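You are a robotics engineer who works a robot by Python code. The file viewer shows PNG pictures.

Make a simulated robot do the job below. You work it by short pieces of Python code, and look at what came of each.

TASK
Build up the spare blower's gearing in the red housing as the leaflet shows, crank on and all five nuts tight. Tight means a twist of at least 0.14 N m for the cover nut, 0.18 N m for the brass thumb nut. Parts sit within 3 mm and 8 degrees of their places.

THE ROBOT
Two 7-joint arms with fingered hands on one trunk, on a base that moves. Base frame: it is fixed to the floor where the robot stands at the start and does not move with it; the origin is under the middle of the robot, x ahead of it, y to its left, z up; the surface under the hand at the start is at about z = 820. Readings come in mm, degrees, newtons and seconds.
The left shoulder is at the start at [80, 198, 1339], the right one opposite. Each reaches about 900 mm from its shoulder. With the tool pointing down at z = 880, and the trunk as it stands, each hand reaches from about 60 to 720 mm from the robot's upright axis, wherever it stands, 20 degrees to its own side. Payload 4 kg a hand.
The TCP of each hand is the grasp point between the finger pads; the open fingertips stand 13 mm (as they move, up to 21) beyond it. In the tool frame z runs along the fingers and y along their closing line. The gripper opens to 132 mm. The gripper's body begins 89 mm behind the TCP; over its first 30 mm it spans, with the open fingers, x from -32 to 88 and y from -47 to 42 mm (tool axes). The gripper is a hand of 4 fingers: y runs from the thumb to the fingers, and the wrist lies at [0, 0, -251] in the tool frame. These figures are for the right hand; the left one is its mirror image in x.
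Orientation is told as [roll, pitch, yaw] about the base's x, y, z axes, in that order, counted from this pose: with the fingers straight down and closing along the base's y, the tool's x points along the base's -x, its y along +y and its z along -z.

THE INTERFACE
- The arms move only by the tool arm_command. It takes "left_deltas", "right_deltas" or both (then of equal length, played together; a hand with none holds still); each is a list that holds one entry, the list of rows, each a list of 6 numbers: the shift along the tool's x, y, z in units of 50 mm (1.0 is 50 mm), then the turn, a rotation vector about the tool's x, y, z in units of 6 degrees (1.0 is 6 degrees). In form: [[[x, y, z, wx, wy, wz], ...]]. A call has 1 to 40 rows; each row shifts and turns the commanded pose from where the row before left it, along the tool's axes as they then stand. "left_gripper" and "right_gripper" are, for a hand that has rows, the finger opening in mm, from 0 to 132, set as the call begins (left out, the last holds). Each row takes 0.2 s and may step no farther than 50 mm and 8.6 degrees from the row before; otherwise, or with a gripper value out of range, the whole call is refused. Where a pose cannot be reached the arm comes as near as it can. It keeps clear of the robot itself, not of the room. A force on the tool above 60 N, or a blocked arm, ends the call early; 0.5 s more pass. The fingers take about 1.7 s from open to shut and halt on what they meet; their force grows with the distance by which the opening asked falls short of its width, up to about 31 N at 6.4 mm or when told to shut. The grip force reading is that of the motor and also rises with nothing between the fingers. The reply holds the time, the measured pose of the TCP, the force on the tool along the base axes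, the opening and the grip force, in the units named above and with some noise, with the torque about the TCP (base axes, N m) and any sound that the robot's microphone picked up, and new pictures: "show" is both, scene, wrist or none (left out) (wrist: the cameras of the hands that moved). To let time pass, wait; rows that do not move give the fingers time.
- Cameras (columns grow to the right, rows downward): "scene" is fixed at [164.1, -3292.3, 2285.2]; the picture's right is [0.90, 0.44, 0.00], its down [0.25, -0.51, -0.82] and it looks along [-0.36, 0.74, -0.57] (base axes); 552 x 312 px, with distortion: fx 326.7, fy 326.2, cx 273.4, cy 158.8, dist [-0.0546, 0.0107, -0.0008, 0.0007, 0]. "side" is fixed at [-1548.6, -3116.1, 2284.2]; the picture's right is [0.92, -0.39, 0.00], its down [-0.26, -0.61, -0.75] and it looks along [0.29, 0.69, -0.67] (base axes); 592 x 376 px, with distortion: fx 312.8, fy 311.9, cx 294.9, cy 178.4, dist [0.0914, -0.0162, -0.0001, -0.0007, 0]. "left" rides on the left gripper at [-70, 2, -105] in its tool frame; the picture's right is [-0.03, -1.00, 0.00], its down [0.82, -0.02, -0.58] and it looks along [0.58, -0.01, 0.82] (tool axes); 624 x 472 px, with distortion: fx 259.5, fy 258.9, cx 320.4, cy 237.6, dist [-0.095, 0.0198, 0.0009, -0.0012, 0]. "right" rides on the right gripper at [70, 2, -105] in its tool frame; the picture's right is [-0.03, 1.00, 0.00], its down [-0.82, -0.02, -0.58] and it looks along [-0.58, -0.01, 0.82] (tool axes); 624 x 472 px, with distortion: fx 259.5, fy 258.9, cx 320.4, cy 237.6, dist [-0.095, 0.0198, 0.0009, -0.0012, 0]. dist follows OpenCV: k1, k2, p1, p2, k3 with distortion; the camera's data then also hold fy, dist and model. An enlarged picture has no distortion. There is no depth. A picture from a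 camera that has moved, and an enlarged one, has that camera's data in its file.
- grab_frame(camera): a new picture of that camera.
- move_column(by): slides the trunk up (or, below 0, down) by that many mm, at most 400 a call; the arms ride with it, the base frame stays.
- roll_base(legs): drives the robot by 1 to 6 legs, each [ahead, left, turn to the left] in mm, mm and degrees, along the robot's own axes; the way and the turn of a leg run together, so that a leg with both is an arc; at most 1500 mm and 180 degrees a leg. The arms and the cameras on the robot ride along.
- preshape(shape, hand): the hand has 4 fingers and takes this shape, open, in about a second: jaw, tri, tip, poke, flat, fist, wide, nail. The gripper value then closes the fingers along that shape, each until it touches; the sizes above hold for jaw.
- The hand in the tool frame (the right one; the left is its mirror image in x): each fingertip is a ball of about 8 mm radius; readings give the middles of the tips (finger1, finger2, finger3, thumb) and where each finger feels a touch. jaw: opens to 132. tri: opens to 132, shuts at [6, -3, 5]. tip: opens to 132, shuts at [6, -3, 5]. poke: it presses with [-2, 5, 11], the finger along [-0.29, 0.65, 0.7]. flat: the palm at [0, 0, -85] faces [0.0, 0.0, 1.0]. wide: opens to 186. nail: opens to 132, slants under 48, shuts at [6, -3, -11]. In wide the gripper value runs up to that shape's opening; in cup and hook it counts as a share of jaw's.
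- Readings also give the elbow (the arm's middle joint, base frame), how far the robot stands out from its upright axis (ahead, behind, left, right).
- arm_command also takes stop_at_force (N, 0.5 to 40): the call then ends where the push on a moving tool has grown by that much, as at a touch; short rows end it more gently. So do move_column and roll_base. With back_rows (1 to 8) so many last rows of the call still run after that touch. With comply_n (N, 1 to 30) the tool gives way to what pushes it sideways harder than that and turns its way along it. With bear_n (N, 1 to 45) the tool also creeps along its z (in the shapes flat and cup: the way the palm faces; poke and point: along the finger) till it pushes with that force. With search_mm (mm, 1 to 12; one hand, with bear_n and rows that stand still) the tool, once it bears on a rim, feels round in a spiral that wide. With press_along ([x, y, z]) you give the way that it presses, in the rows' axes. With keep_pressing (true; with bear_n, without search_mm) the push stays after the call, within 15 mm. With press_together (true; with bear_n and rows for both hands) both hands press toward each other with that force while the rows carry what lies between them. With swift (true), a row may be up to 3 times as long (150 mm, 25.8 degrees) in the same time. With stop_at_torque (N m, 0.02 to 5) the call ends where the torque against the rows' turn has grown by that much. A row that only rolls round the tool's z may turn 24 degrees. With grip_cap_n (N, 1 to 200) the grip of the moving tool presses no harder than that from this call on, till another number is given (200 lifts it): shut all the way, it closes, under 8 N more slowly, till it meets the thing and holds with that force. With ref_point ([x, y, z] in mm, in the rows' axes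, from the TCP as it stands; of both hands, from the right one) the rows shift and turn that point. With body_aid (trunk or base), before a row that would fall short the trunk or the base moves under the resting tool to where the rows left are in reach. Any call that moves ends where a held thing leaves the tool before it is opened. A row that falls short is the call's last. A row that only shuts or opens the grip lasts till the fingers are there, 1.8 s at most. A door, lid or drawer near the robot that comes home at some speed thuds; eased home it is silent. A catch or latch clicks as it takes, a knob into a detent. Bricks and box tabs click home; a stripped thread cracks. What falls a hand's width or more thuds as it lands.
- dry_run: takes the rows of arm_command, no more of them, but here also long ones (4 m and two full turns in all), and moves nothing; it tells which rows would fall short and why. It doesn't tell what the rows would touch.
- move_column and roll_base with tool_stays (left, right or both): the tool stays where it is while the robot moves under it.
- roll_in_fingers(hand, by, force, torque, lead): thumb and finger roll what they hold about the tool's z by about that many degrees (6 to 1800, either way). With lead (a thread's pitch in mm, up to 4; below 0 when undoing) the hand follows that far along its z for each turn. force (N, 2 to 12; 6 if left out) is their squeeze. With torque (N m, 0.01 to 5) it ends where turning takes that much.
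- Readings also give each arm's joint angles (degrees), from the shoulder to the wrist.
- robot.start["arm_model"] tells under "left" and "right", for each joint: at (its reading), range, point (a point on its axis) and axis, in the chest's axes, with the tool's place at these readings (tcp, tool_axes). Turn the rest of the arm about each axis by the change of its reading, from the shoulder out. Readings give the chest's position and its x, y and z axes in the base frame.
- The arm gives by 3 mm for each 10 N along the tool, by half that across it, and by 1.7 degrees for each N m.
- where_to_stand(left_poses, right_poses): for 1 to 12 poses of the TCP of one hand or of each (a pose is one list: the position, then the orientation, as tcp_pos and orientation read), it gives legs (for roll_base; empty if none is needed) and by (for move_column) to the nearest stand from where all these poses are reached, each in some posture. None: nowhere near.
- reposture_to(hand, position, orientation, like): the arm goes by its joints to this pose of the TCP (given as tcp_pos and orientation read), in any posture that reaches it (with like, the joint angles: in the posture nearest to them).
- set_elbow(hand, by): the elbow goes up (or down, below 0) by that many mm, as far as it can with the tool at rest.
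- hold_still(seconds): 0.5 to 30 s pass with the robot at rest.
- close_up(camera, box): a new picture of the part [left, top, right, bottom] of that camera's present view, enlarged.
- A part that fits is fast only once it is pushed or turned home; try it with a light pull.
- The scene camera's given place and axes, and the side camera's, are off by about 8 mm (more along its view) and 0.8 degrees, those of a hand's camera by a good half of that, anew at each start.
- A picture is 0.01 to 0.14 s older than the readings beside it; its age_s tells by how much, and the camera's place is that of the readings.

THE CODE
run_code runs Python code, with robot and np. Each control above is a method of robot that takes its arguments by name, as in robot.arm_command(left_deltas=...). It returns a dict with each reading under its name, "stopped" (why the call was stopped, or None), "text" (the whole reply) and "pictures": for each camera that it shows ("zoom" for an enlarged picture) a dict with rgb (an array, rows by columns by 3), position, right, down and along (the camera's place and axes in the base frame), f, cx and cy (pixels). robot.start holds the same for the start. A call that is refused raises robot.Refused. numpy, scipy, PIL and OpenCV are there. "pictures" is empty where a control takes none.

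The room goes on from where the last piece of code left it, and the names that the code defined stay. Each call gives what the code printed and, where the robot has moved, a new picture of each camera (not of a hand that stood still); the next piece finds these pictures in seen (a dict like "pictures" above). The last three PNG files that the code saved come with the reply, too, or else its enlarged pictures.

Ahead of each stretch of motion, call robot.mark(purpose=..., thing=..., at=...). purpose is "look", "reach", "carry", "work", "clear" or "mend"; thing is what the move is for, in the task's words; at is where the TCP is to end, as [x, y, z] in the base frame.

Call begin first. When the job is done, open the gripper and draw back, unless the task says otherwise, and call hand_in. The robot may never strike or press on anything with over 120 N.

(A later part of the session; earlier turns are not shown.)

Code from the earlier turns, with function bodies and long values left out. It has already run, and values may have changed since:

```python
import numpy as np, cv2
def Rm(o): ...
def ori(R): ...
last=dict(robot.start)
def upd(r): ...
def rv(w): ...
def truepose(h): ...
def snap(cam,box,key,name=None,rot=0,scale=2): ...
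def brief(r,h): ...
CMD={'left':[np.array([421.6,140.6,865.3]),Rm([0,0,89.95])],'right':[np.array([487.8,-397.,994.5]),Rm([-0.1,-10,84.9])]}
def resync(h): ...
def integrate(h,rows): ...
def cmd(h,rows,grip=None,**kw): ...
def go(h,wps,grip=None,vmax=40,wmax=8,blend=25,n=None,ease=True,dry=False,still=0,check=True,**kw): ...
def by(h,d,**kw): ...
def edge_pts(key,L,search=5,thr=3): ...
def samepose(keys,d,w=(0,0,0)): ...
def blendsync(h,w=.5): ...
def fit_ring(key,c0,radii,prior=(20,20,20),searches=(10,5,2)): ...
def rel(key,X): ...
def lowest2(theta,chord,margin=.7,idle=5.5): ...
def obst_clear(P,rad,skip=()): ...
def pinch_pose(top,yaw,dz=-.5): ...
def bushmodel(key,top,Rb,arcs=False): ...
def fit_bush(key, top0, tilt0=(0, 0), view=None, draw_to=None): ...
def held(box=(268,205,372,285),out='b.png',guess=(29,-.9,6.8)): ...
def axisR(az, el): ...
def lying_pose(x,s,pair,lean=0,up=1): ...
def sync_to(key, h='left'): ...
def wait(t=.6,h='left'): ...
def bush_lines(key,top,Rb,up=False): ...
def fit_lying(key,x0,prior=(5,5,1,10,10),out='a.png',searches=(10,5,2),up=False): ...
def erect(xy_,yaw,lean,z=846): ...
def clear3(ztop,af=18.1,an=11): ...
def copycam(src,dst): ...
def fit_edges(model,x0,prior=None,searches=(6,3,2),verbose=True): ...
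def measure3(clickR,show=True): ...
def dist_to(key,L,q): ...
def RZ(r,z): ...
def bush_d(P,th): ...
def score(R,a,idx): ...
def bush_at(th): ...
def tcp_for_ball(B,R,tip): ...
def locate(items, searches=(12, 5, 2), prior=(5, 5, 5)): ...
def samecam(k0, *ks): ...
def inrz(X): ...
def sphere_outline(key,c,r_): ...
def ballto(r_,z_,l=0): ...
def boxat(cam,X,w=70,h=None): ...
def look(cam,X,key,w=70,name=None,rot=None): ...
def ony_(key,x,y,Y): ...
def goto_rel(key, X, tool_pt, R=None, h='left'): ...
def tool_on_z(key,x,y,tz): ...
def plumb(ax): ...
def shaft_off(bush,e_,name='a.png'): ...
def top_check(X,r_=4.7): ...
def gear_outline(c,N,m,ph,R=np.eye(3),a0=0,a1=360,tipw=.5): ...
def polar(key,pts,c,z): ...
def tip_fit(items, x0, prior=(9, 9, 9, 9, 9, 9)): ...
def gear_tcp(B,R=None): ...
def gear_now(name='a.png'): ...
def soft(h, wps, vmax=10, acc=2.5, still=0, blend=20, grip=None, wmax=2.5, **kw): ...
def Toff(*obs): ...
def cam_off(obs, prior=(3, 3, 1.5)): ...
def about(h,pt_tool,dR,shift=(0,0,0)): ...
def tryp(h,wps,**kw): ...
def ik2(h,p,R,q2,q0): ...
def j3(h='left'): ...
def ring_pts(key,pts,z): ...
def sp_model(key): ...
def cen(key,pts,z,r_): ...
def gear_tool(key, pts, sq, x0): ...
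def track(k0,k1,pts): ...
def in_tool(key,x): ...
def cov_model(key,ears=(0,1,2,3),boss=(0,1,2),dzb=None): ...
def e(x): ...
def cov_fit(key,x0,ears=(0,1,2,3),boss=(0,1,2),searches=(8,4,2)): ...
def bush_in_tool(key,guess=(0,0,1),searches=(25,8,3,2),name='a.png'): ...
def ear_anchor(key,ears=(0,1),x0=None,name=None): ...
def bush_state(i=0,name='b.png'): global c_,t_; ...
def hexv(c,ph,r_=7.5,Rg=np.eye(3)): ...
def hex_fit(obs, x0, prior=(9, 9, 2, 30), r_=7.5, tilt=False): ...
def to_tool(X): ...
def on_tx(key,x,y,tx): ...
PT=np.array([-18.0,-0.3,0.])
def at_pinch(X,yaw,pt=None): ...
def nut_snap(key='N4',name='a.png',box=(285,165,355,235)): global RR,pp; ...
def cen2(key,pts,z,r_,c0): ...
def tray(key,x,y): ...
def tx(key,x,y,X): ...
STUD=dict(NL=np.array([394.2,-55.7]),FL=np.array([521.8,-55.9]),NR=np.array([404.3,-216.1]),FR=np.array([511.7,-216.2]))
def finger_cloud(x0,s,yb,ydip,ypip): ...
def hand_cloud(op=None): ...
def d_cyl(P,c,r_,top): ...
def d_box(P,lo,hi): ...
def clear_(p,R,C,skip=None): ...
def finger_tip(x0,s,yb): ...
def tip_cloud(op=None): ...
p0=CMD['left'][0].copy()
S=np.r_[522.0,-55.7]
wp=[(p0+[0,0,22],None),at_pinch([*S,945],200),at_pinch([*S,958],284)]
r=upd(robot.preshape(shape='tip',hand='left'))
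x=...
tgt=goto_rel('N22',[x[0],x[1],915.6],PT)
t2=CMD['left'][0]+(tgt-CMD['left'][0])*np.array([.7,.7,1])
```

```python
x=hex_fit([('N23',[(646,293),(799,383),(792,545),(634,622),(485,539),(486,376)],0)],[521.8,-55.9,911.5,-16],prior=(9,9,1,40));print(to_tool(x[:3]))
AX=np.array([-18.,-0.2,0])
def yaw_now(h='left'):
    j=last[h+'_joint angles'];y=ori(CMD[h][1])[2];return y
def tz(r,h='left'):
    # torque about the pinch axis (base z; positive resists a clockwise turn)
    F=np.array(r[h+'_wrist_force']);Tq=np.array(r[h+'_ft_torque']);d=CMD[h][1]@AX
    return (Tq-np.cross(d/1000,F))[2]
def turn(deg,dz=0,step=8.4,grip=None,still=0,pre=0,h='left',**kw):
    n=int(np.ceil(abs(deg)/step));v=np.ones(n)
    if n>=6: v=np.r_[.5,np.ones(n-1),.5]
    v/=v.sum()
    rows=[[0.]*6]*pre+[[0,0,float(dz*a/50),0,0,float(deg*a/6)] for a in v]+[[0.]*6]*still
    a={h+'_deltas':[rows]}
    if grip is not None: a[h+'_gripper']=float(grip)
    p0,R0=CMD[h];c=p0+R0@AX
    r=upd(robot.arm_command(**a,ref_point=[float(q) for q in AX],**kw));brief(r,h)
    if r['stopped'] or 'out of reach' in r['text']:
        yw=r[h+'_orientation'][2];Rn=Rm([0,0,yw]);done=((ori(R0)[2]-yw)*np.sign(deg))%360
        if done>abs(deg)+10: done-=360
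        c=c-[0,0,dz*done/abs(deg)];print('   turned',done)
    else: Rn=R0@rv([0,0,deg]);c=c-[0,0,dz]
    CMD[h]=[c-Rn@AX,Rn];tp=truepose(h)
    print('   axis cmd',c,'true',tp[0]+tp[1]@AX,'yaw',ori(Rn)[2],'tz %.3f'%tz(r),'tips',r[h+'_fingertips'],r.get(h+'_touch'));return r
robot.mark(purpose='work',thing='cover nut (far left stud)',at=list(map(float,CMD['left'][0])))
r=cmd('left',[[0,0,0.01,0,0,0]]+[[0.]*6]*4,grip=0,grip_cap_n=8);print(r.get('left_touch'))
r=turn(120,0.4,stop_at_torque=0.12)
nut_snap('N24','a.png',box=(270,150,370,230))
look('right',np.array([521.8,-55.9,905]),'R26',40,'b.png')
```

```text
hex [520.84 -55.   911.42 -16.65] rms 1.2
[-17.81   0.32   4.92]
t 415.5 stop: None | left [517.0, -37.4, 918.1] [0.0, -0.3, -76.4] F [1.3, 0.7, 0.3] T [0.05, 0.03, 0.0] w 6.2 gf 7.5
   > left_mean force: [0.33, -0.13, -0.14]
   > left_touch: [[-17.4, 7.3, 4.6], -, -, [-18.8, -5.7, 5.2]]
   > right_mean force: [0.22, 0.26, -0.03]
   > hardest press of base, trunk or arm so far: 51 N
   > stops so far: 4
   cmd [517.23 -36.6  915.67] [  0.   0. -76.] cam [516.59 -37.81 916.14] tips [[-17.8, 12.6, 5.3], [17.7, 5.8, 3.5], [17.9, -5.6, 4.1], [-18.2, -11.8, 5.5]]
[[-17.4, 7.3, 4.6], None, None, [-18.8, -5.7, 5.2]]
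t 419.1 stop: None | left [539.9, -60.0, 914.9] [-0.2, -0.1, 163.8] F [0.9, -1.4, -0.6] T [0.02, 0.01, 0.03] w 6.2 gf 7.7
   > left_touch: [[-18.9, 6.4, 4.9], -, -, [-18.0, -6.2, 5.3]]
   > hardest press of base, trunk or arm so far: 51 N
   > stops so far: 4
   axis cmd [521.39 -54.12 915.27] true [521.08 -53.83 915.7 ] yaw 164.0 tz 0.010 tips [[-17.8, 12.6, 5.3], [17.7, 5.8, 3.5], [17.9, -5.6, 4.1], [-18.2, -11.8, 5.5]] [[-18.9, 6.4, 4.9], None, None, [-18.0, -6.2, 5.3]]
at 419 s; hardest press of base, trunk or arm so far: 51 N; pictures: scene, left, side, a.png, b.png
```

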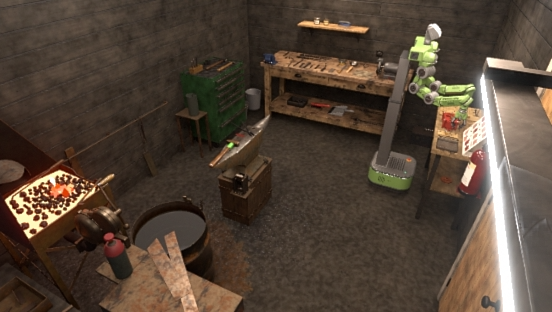

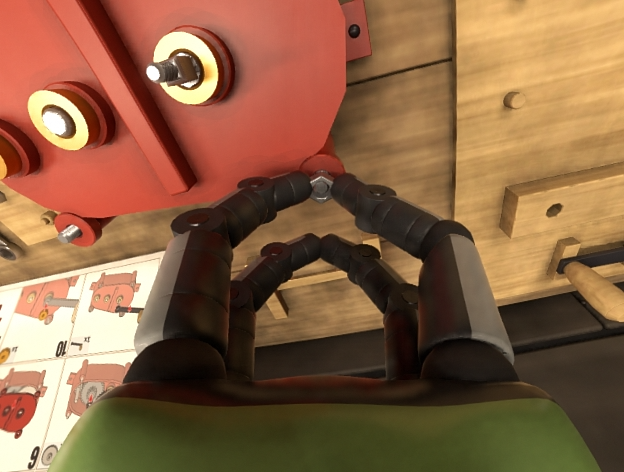

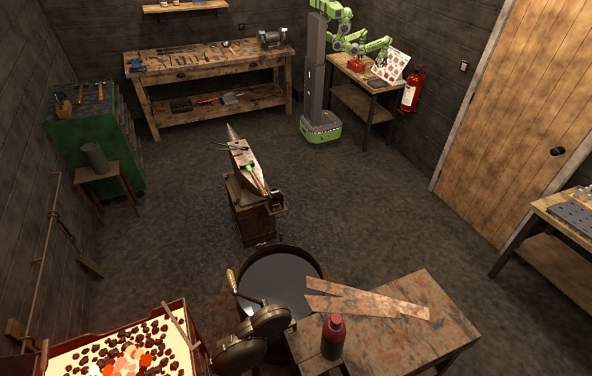

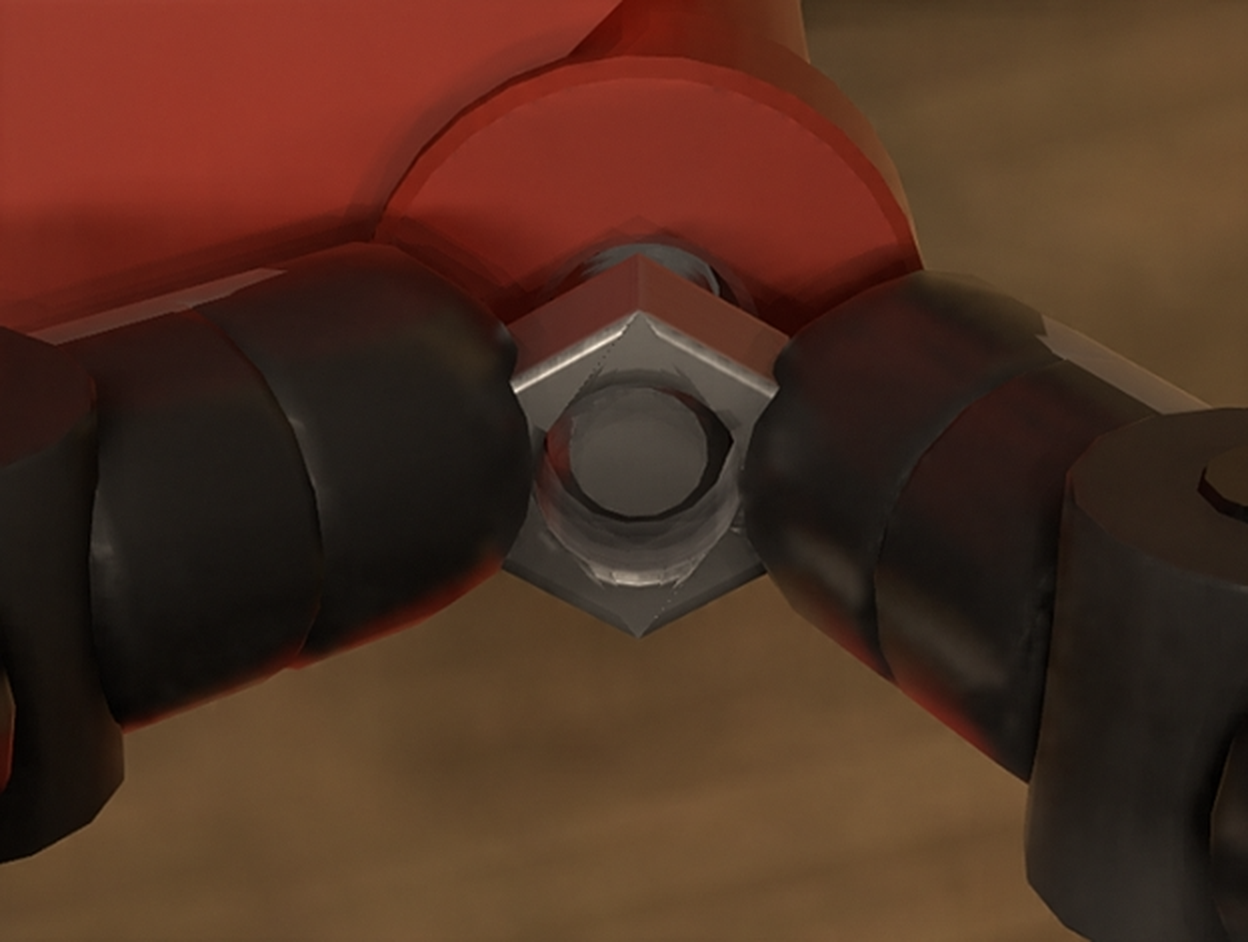

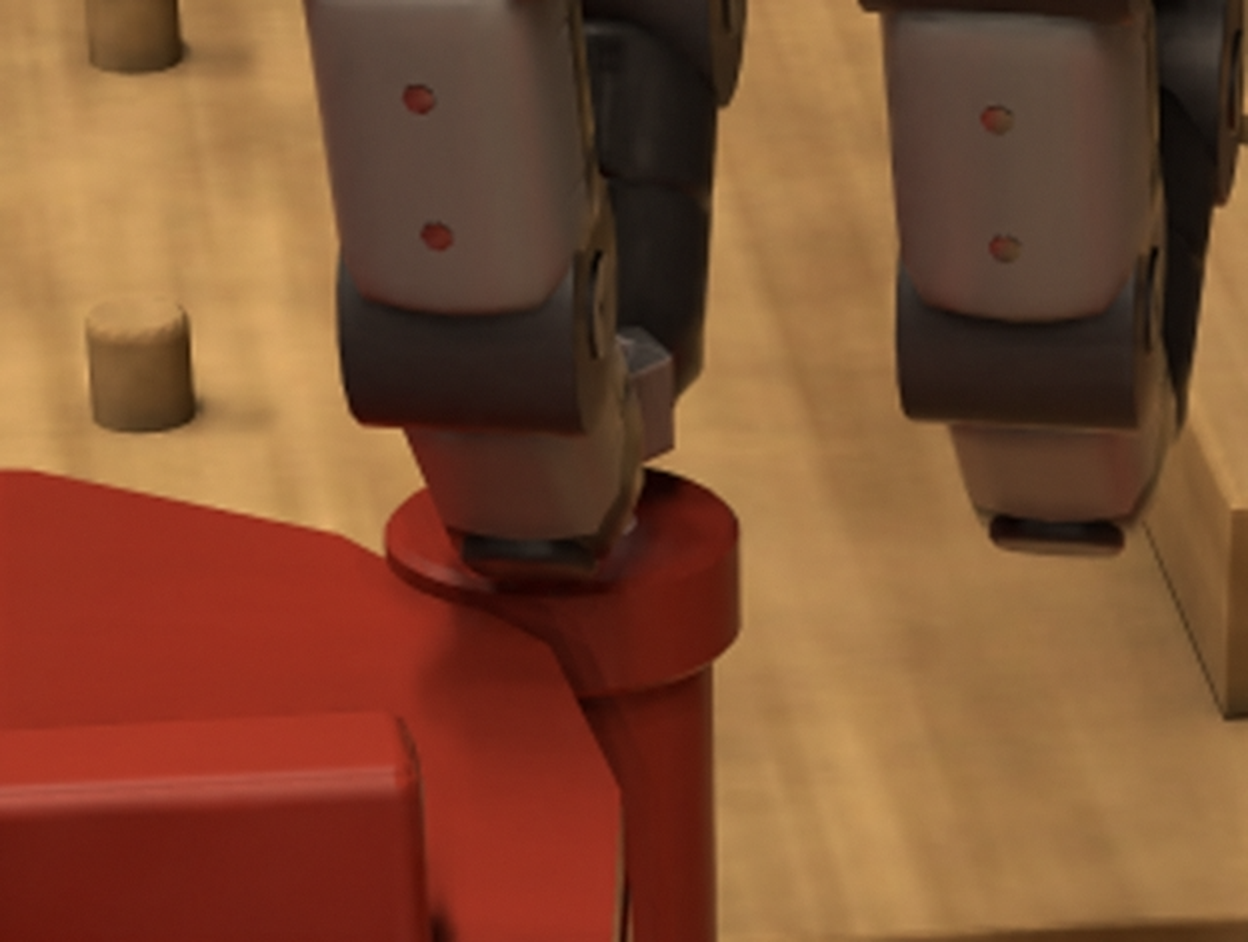

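```python
def turn(deg,dz=0,step=8.4,grip=None,still=0,pre=0,h='left',shift=(0,0),**kw):
    n=int(np.ceil(abs(deg)/step));v=np.ones(n)
    if n>=6 and n+1+pre+still<=40: v=np.r_[.5,np.ones(n-1),.5]
    v/=v.sum();p0,R0=CMD[h];c=p0+R0@AX;rows=[[0.]*6]*pre;Rk=R0;m=min(3,len(v))
    for i,a in enumerate(v):
        d=np.array([shift[0]/m*(i<m),shift[1]/m*(i<m),-dz*a]);rows=rows+[[float(q) for q in Rk.T@d/50]+[0.,0.,float(deg*a/6)]];Rk=Rk@rv([0,0,deg*a])
    rows=rows+[[0.]*6]*still
    a={h+'_deltas':[rows]}
    if grip is not None: a[h+'_gripper']=float(grip)
    r=upd(robot.arm_command(**a,ref_point=[float(q) for q in AX],**kw));brief(r,h);c=c+[*shift,0]
    if r['stopped'] or 'out of reach' in r['text']:
        yw=r[h+'_orientation'][2];Rn=Rm([0,0,yw]);done=((ori(R0)[2]-yw)*np.sign(deg))%360
        if done>abs(deg)+10: done-=360
        c=c-[0,0,dz*done/abs(deg)];print('   turned',done)
    else: Rn=R0@rv([0,0,deg]);c=c-[0,0,dz]
    CMD[h]=[c-Rn@AX,Rn];tp=truepose(h)
    print('   axis cmd',c,'true',tp[0]+tp[1]@AX,'yaw',ori(Rn)[2],'tz %.3f'%tz(r),'tips',r[h+'_fingertips'],r.get(h+'_touch'));return r
r=turn(220,0.5,shift=(0.3,-0.6),stop_at_torque=0.12)
nut_snap('N25','a.png',box=(270,150,370,230))
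look('right',np.array([521.8,-55.9,905]),'R27',40,'b.png')
```

```text
t 425.0 stop: None | left [512.2, -41.0, 916.2] [-0.2, 0.0, -56.3] F [1.6, 0.9, 0.0] T [0.02, -0.01, 0.07] w 5.3 gf 7.7
   > left_touch: [[-18.6, 7.0, 5.1], -, -, [-17.9, -6.0, 5.1]]
   > hardest press of base, trunk or arm so far: 51 N
   > stops so far: 4
   axis cmd [521.69 -54.72 914.77] true [521.94 -55.57 915.83] yaw -56.00000000000001 tz 0.037 tips [[-17.8, 12.6, 5.3], [17.7, 5.8, 3.5], [17.9, -5.6, 4.1], [-18.2, -11.8, 5.5]] [[-18.6, 7.0, 5.1], None, None, [-17.9, -6.0, 5.1]]
at 425 s; hardest press of base, trunk or arm so far: 51 N; pictures: scene, left, side, a.png, b.png
```

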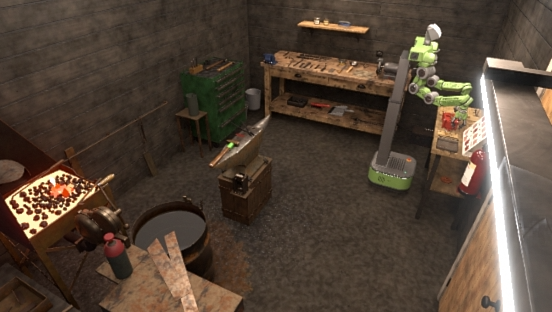

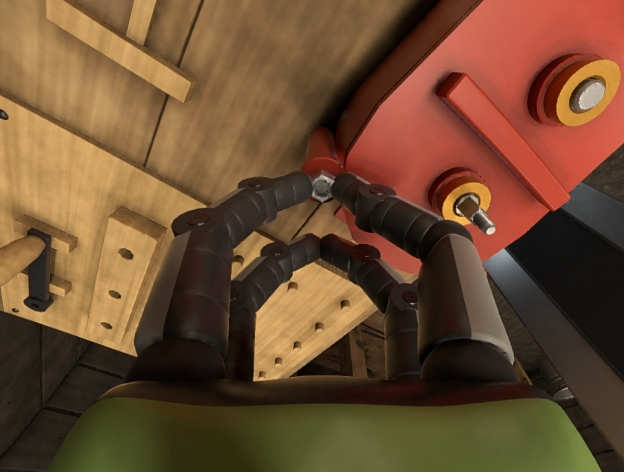

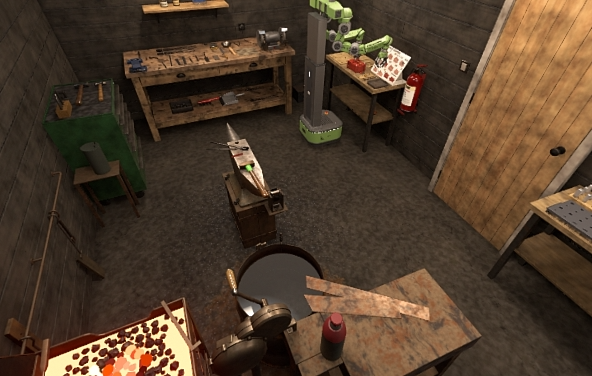

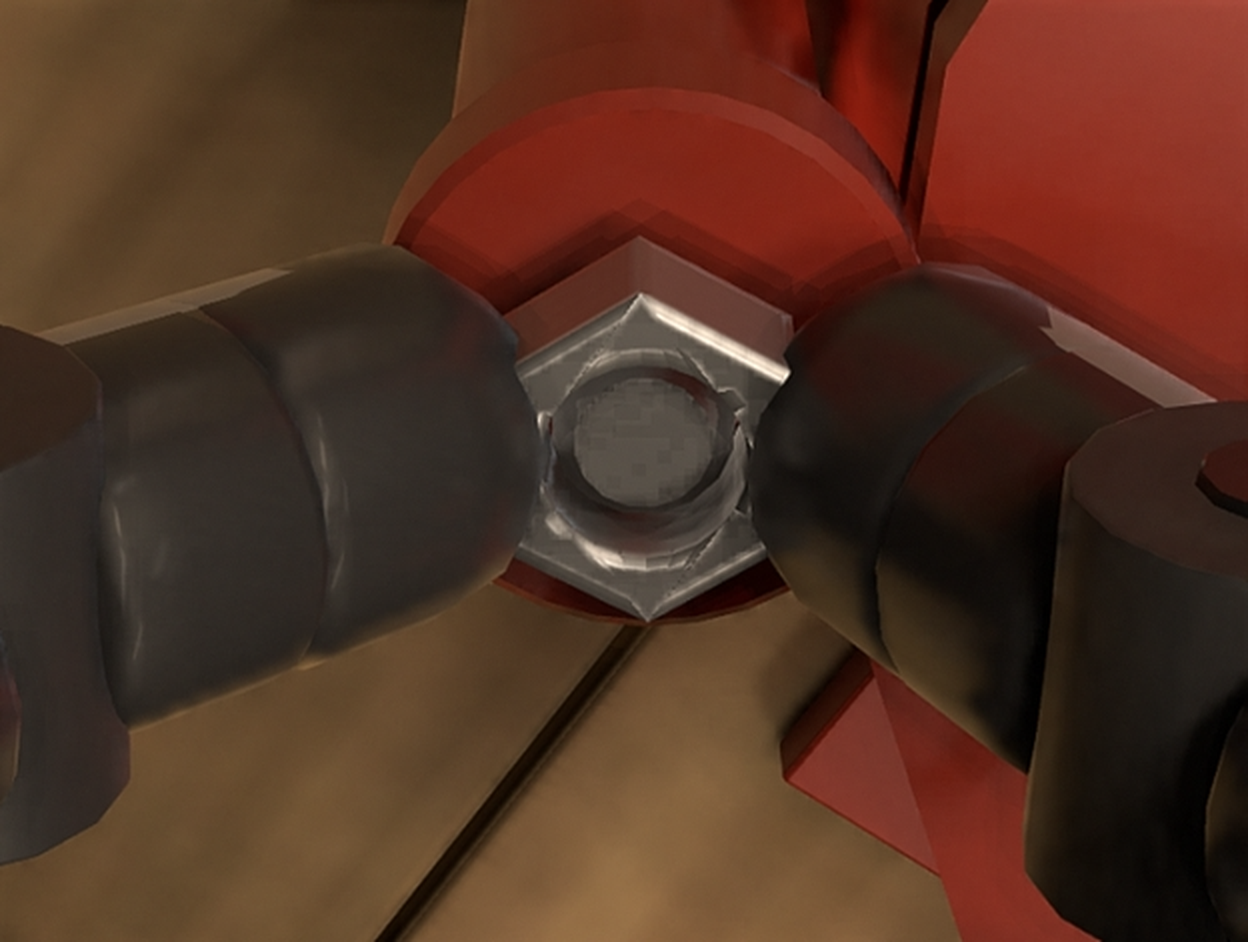

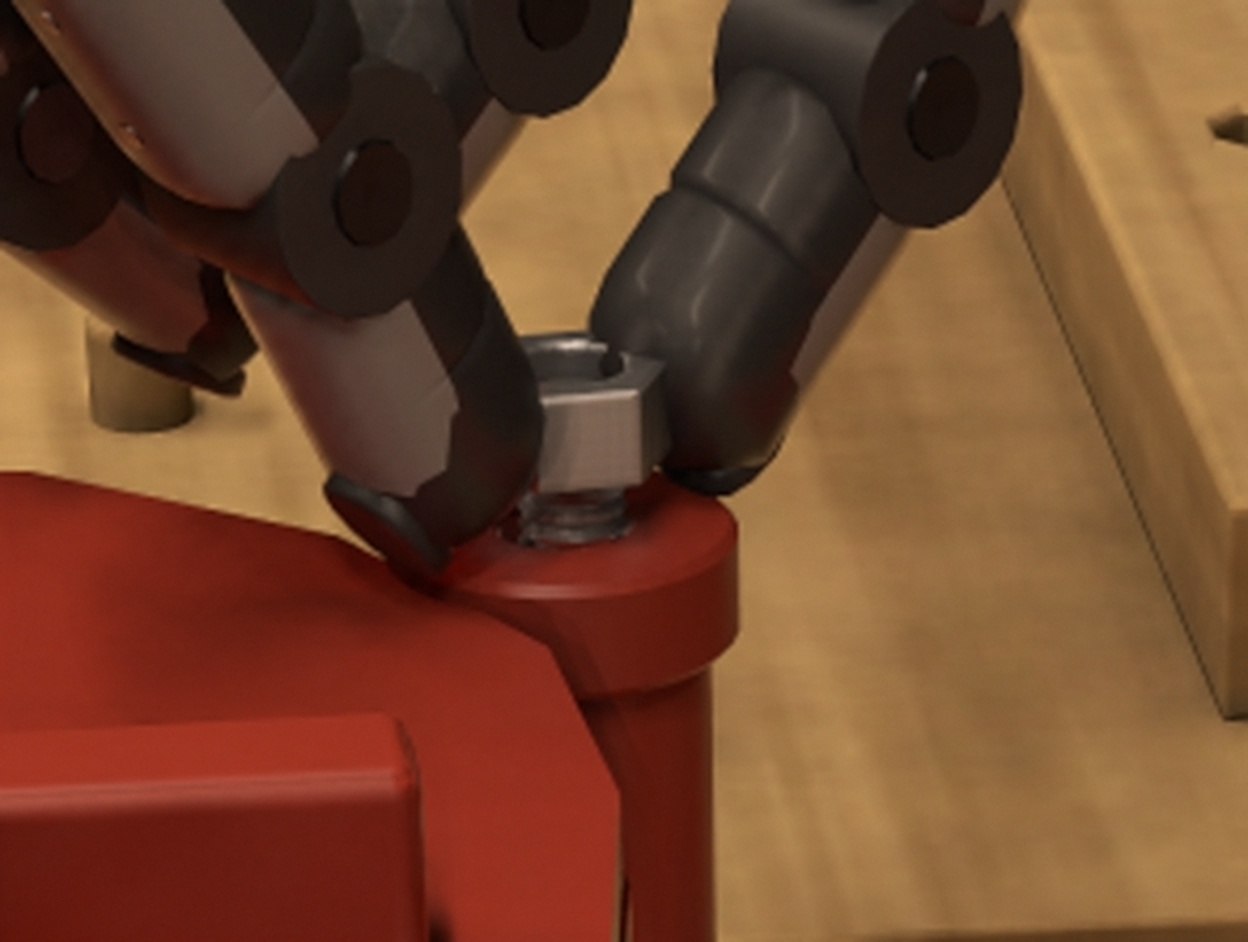

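```python
try:
    r=turn(-360,-0.8,step=16,grip=20,pre=2,shift=(0,-0.2))
except robot.Refused as e: print(e)
nut_snap('N26','a.png',box=(270,150,370,230))
```

```text
row 4 steps farther than a row can; nothing moved
at 425 s; hardest press of base, trunk or arm so far: 51 N; pictures: scene, side, a.png
```

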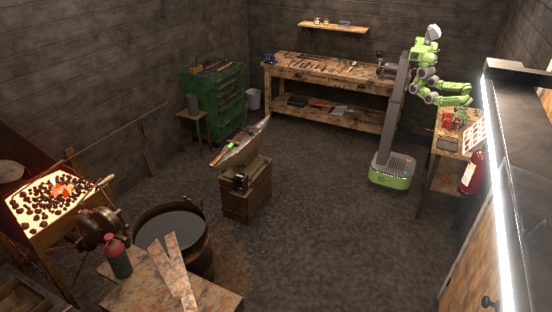

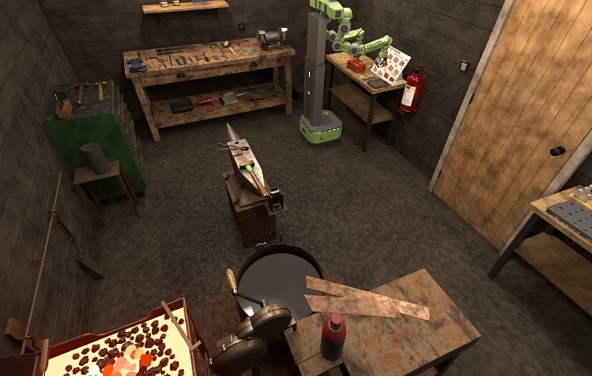

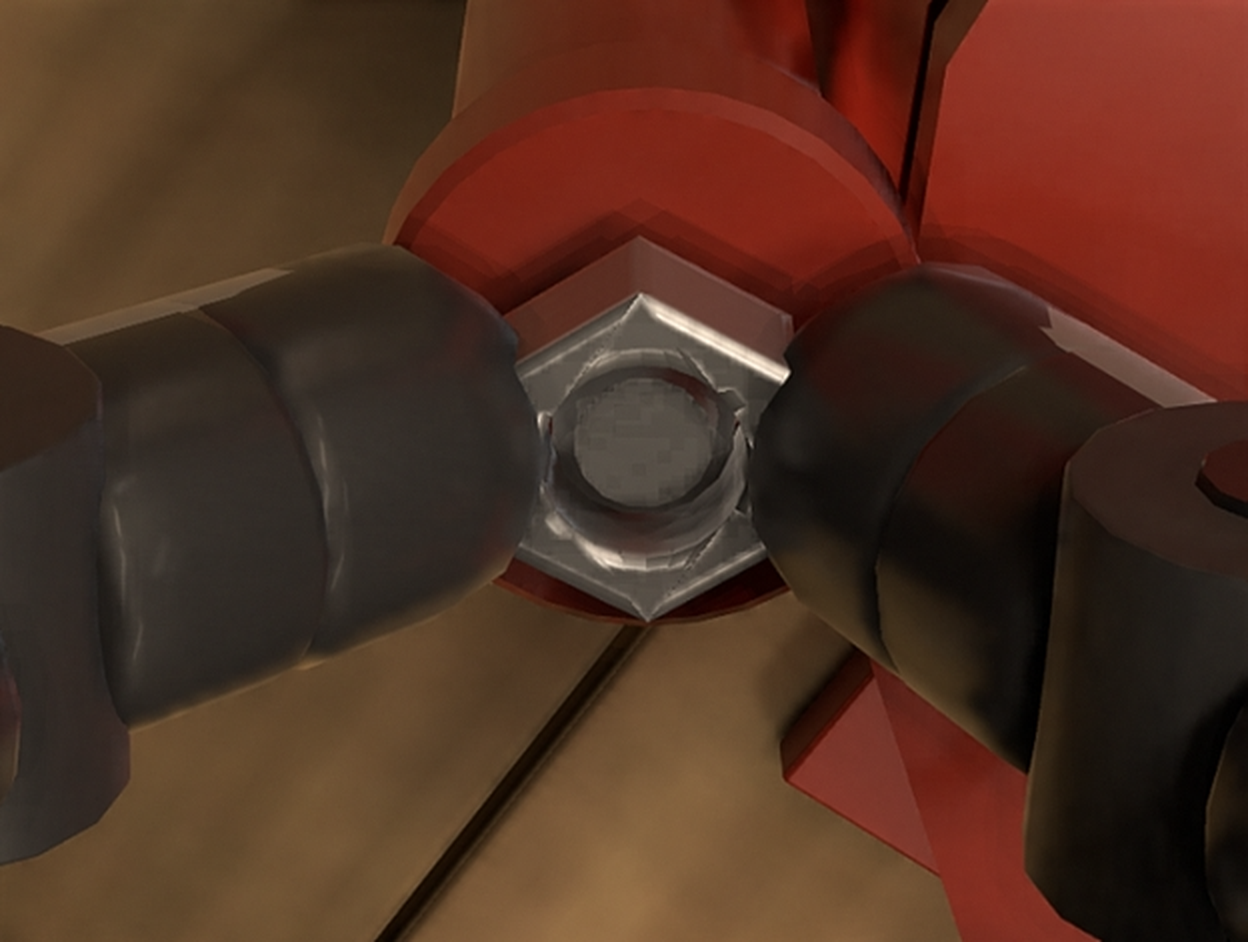

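```python
r=turn(-360,-0.8,step=14,grip=20,pre=2,shift=(0,-0.2),swift=True)
nut_snap('N26','a.png',box=(270,150,370,230))
look('right',np.array([521.8,-55.9,905]),'R28',40,'b.png')
```

```text
t 432.0 stop: None | left [513.7, -40.4, 917.4] [0.1, -0.1, -55.8] F [-0.3, 0.4, 0.5] T [0.01, -0.01, -0.01] w 18.4 gf 0.1
   > hardest press of base, trunk or arm so far: 51 N
   > stops so far: 4
   axis cmd [521.69 -54.92 915.57] true [521.59 -56.95 916.73] yaw -56.00000000000003 tz -0.009 tips [[-17.5, 17.9, 5.5], [18.3, 18.3, 6.0], [18.4, -17.4, 5.7], [-17.6, -18.3, 4.9]] None
at 432 s; hardest press of base, trunk or arm so far: 51 N; pictures: scene, left, side, a.png, b.png
```

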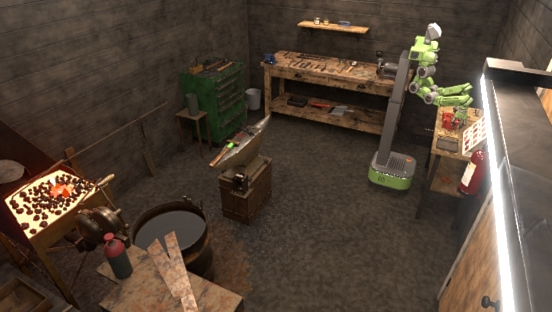

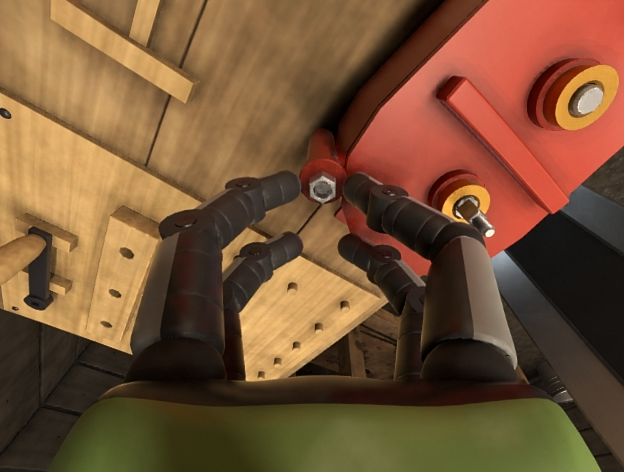

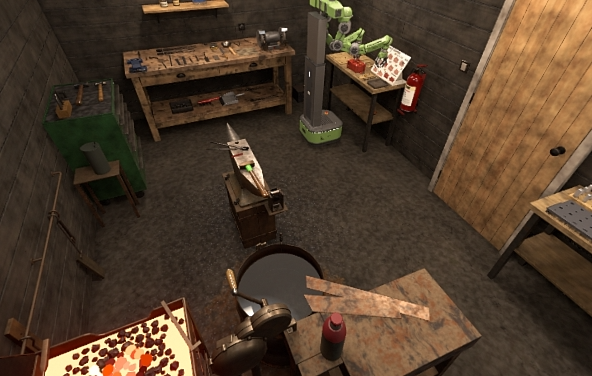

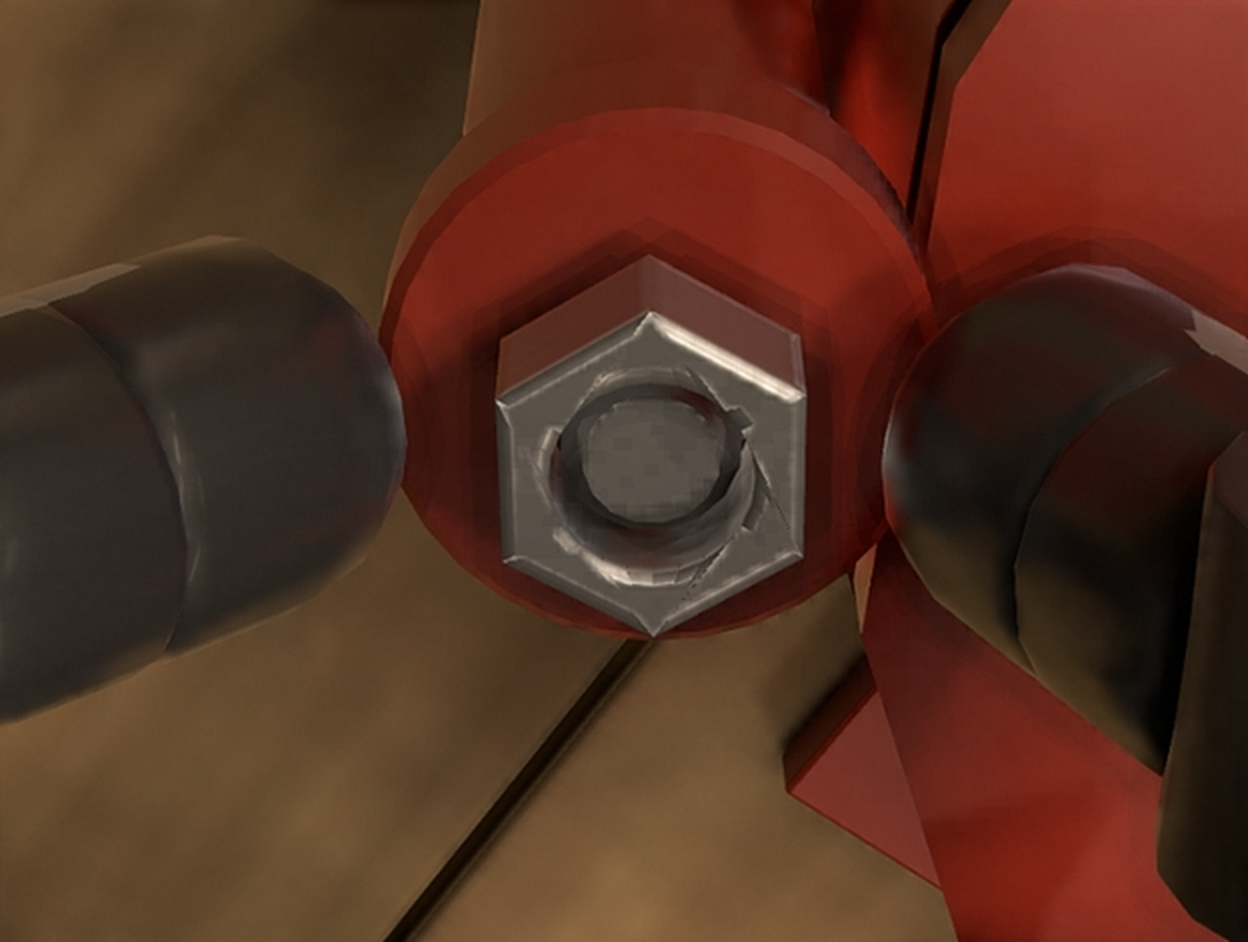

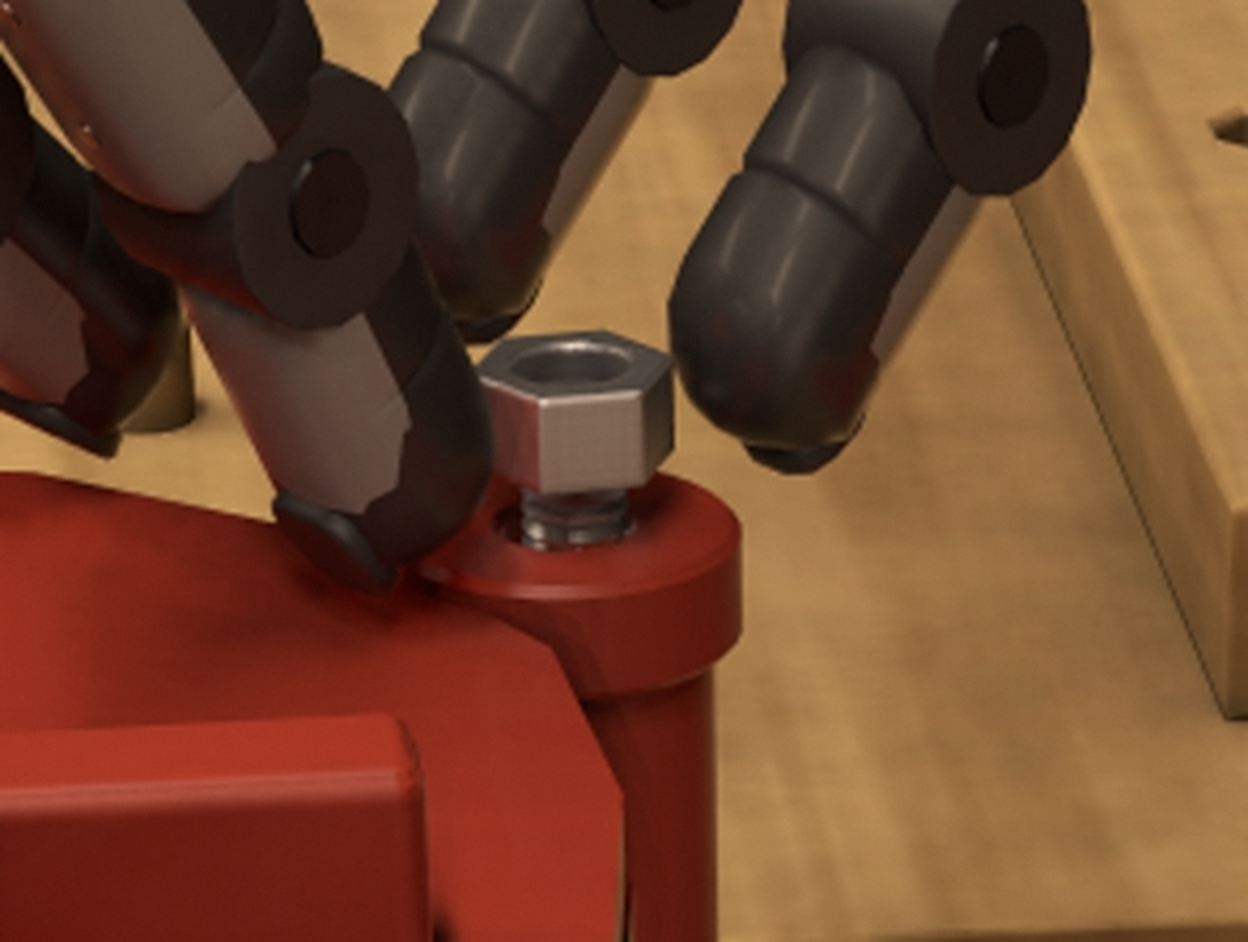

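```python
def pinch(dz=0,cap=8,shift=(0,0),n=3):
    R=CMD['left'][1];d=R.T@np.array([*shift,-dz])/50
    r=cmd('left',[[float(q/2) for q in d]+[0.]*3]*2+[[0.]*6]*(n-2),grip=0,grip_cap_n=cap);print('   ',r.get('left_touch'));return r
pinch(1.3,8,(0,0.3))
r=turn(360,0.4,step=10,swift=True,stop_at_torque=0.14)
nut_snap('N27','a.png',box=(270,150,370,230))
look('right',np.array([521.8,-55.9,905]),'R29',40,'b.png')
```

```text
t 433.3 stop: None | left [511.8, -40.1, 914.9] [0.1, 0.0, -56.0] F [-0.2, -0.2, 3.4] T [-0.01, -0.11, 0.03] w 4.6 gf 8.3
   > left_touch: [[-19.0, 8.0, 6.7], -, -, [-17.8, -6.2, 5.4]]
   > hardest press of base, trunk or arm so far: 51 N
   > stops so far: 4
   cmd [511.79 -39.58 914.27] [  0.   0. -56.] cam [511.44 -41.66 914.8 ] tips [[-18.4, 13.2, 4.7], [17.9, 5.7, 2.7], [18.0, -5.6, 2.8], [-18.1, -9.8, 5.0]]
    [[-19.0, 8.0, 6.7], None, None, [-17.8, -6.2, 5.4]]
t 441.2 stop: None | left [512.2, -39.7, 915.2] [0.2, -0.3, -56.5] F [0.6, 1.5, 3.2] T [-0.01, -0.08, 0.07] w 4.0 gf 7.9
   > left_touch: [[-18.1, 7.5, 9.4], -, -, [-17.3, -7.6, 5.7]]
   > hardest press of base, trunk or arm so far: 51 N
   > stops so far: 4
   axis cmd [521.69 -54.62 913.87] true [522.63 -55.51 915.69] yaw -56.00000000000001 tz 0.046 tips [[-18.5, 11.0, 5.4], [17.9, 5.7, 2.7], [18.0, -5.6, 2.8], [-18.5, -11.1, 5.3]] [[-18.1, 7.5, 9.4], None, None, [-17.3, -7.6, 5.7]]
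at 441 s; hardest press of base, trunk or arm so far: 51 N; pictures: scene, left, side, a.png, b.png
```

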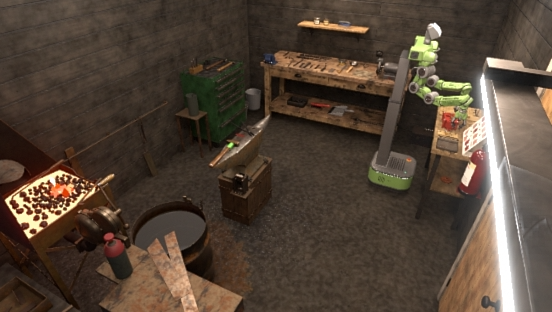

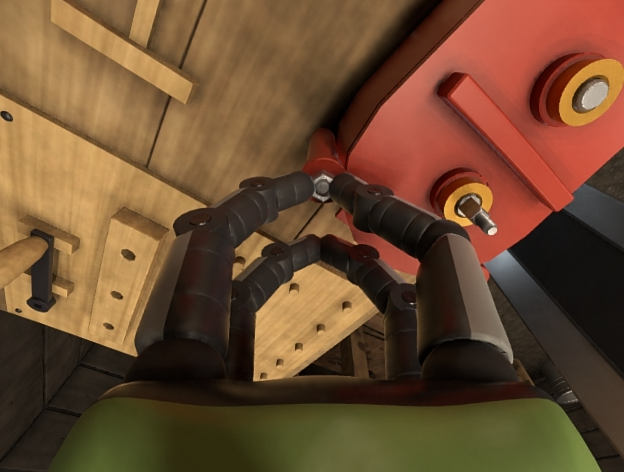

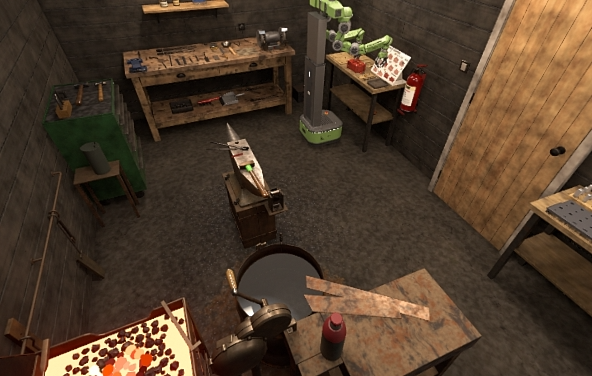

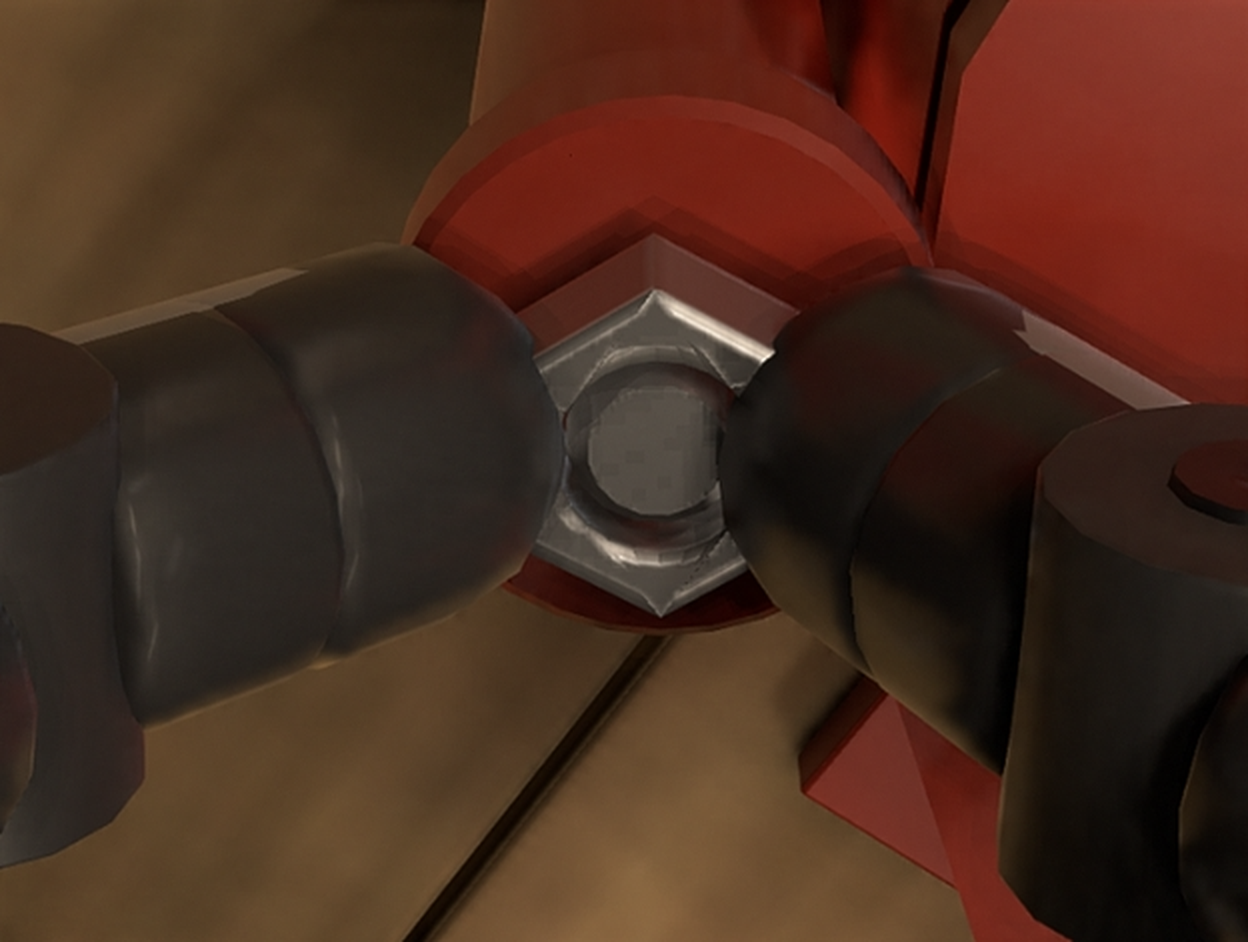

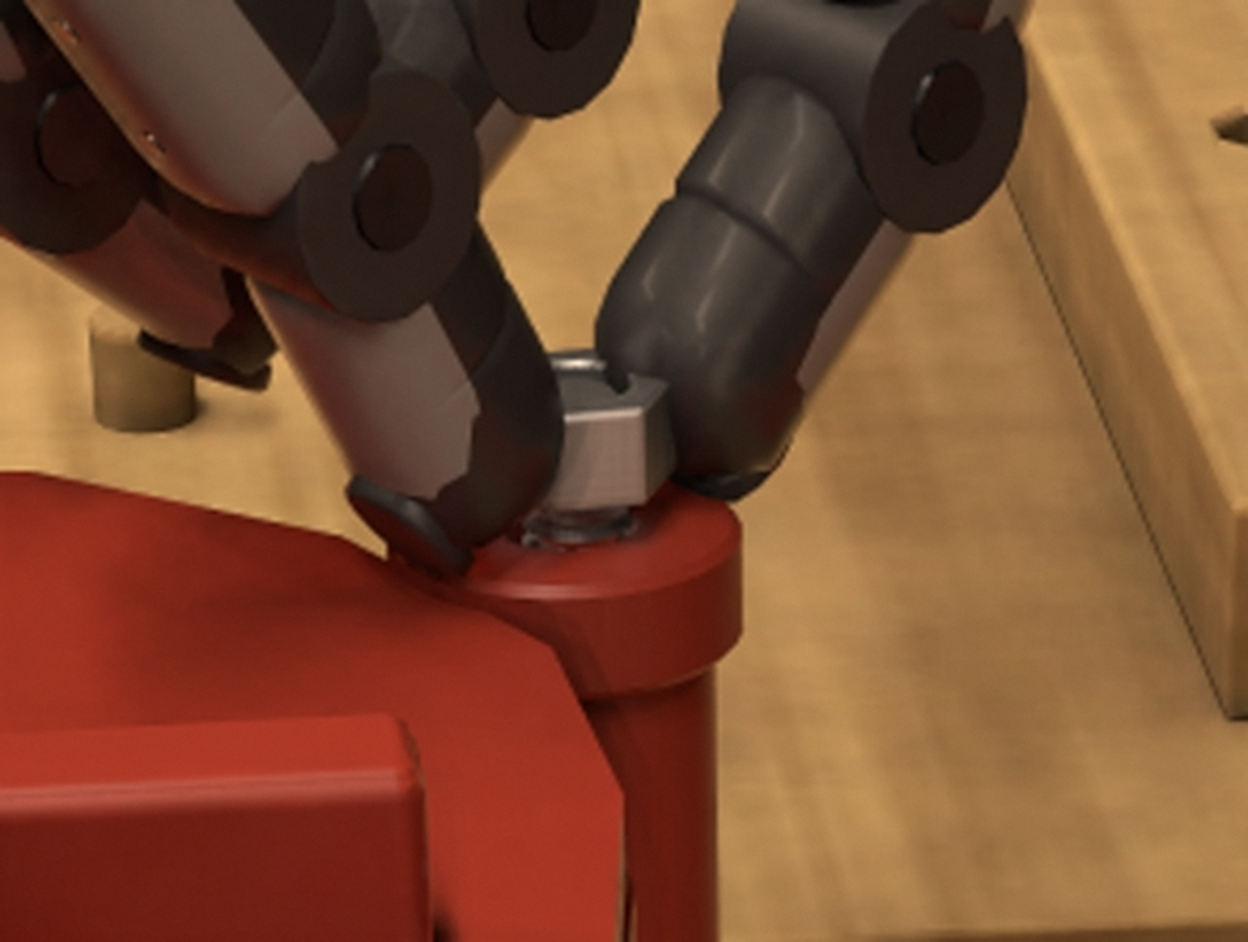

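```python
r=turn(-360,-1.6,step=16,grip=20,pre=1,swift=True)
pinch(1.3,6)
r=turn(360,0.2,step=10,swift=True,stop_at_torque=0.14)
nut_snap('N28','a.png',box=(270,150,370,230))
look('right',np.array([521.8,-55.9,905]),'R30',40,'b.png')
```

```text
t 447.4 stop: None | left [512.5, -41.1, 917.0] [0.1, 0.1, -56.1] F [-0.7, 0.3, -0.8] T [-0.01, 0.03, 0.05] w 18.0 gf 0.1
   > hardest press of base, trunk or arm so far: 51 N
   > stops so far: 4
   axis cmd [521.69 -54.62 915.47] true [521.66 -56.09 917.02] yaw -56.00000000000003 tz 0.058 tips [[-18.2, 18.1, 4.7], [18.4, 18.0, 5.2], [17.8, -16.5, 5.4], [-18.8, -18.0, 5.8]] None
t 448.7 stop: None | left [512.0, -40.1, 914.3] [0.2, 0.1, -56.1] F [1.0, 2.1, 0.6] T [0.07, -0.04, 0.04] w 4.7 gf 5.2
   > left_touch: [[-18.2, 12.3, 14.1], -, -, [-18.6, -6.0, 3.9]]
   > hardest press of base, trunk or arm so far: 51 N
   > stops so far: 4
   cmd [511.79 -39.58 914.17] [  0.   0. -56.] cam [512.18 -41.61 914.42] tips [[-18.7, 13.6, 5.8], [18.3, 5.2, 3.4], [17.4, -3.9, 4.1], [-18.5, -9.7, 4.3]]
    [[-18.2, 12.3, 14.1], None, None, [-18.6, -6.0, 3.9]]
t 456.9 stop: None | left [512.0, -40.6, 919.3] [0.1, -0.4, -56.5] F [0.5, 2.6, 6.2] T [-0.06, -0.05, 0.05] w 2.4 gf 6.1
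   > left_touch: [[-18.5, 4.9, 10.0], -, -, [-17.0, -6.1, 9.9]]
   > hardest press of base, trunk or arm so far: 51 N
   > stops so far: 4
   axis cmd [521.69 -54.62 913.97] true [521.65 -54.34 919.38] yaw -56.00000000000001 tz 0.017 tips [[-17.3, 8.6, 4.8], [17.9, 3.9, 3.5], [17.4, -3.9, 4.1], [-18.3, -6.5, 4.1]] [[-18.5, 4.9, 10.0], None, None, [-17.0, -6.1, 9.9]]
at 457 s; hardest press of base, trunk or arm so far: 51 N; pictures: scene, left, side, a.png, b.png
```

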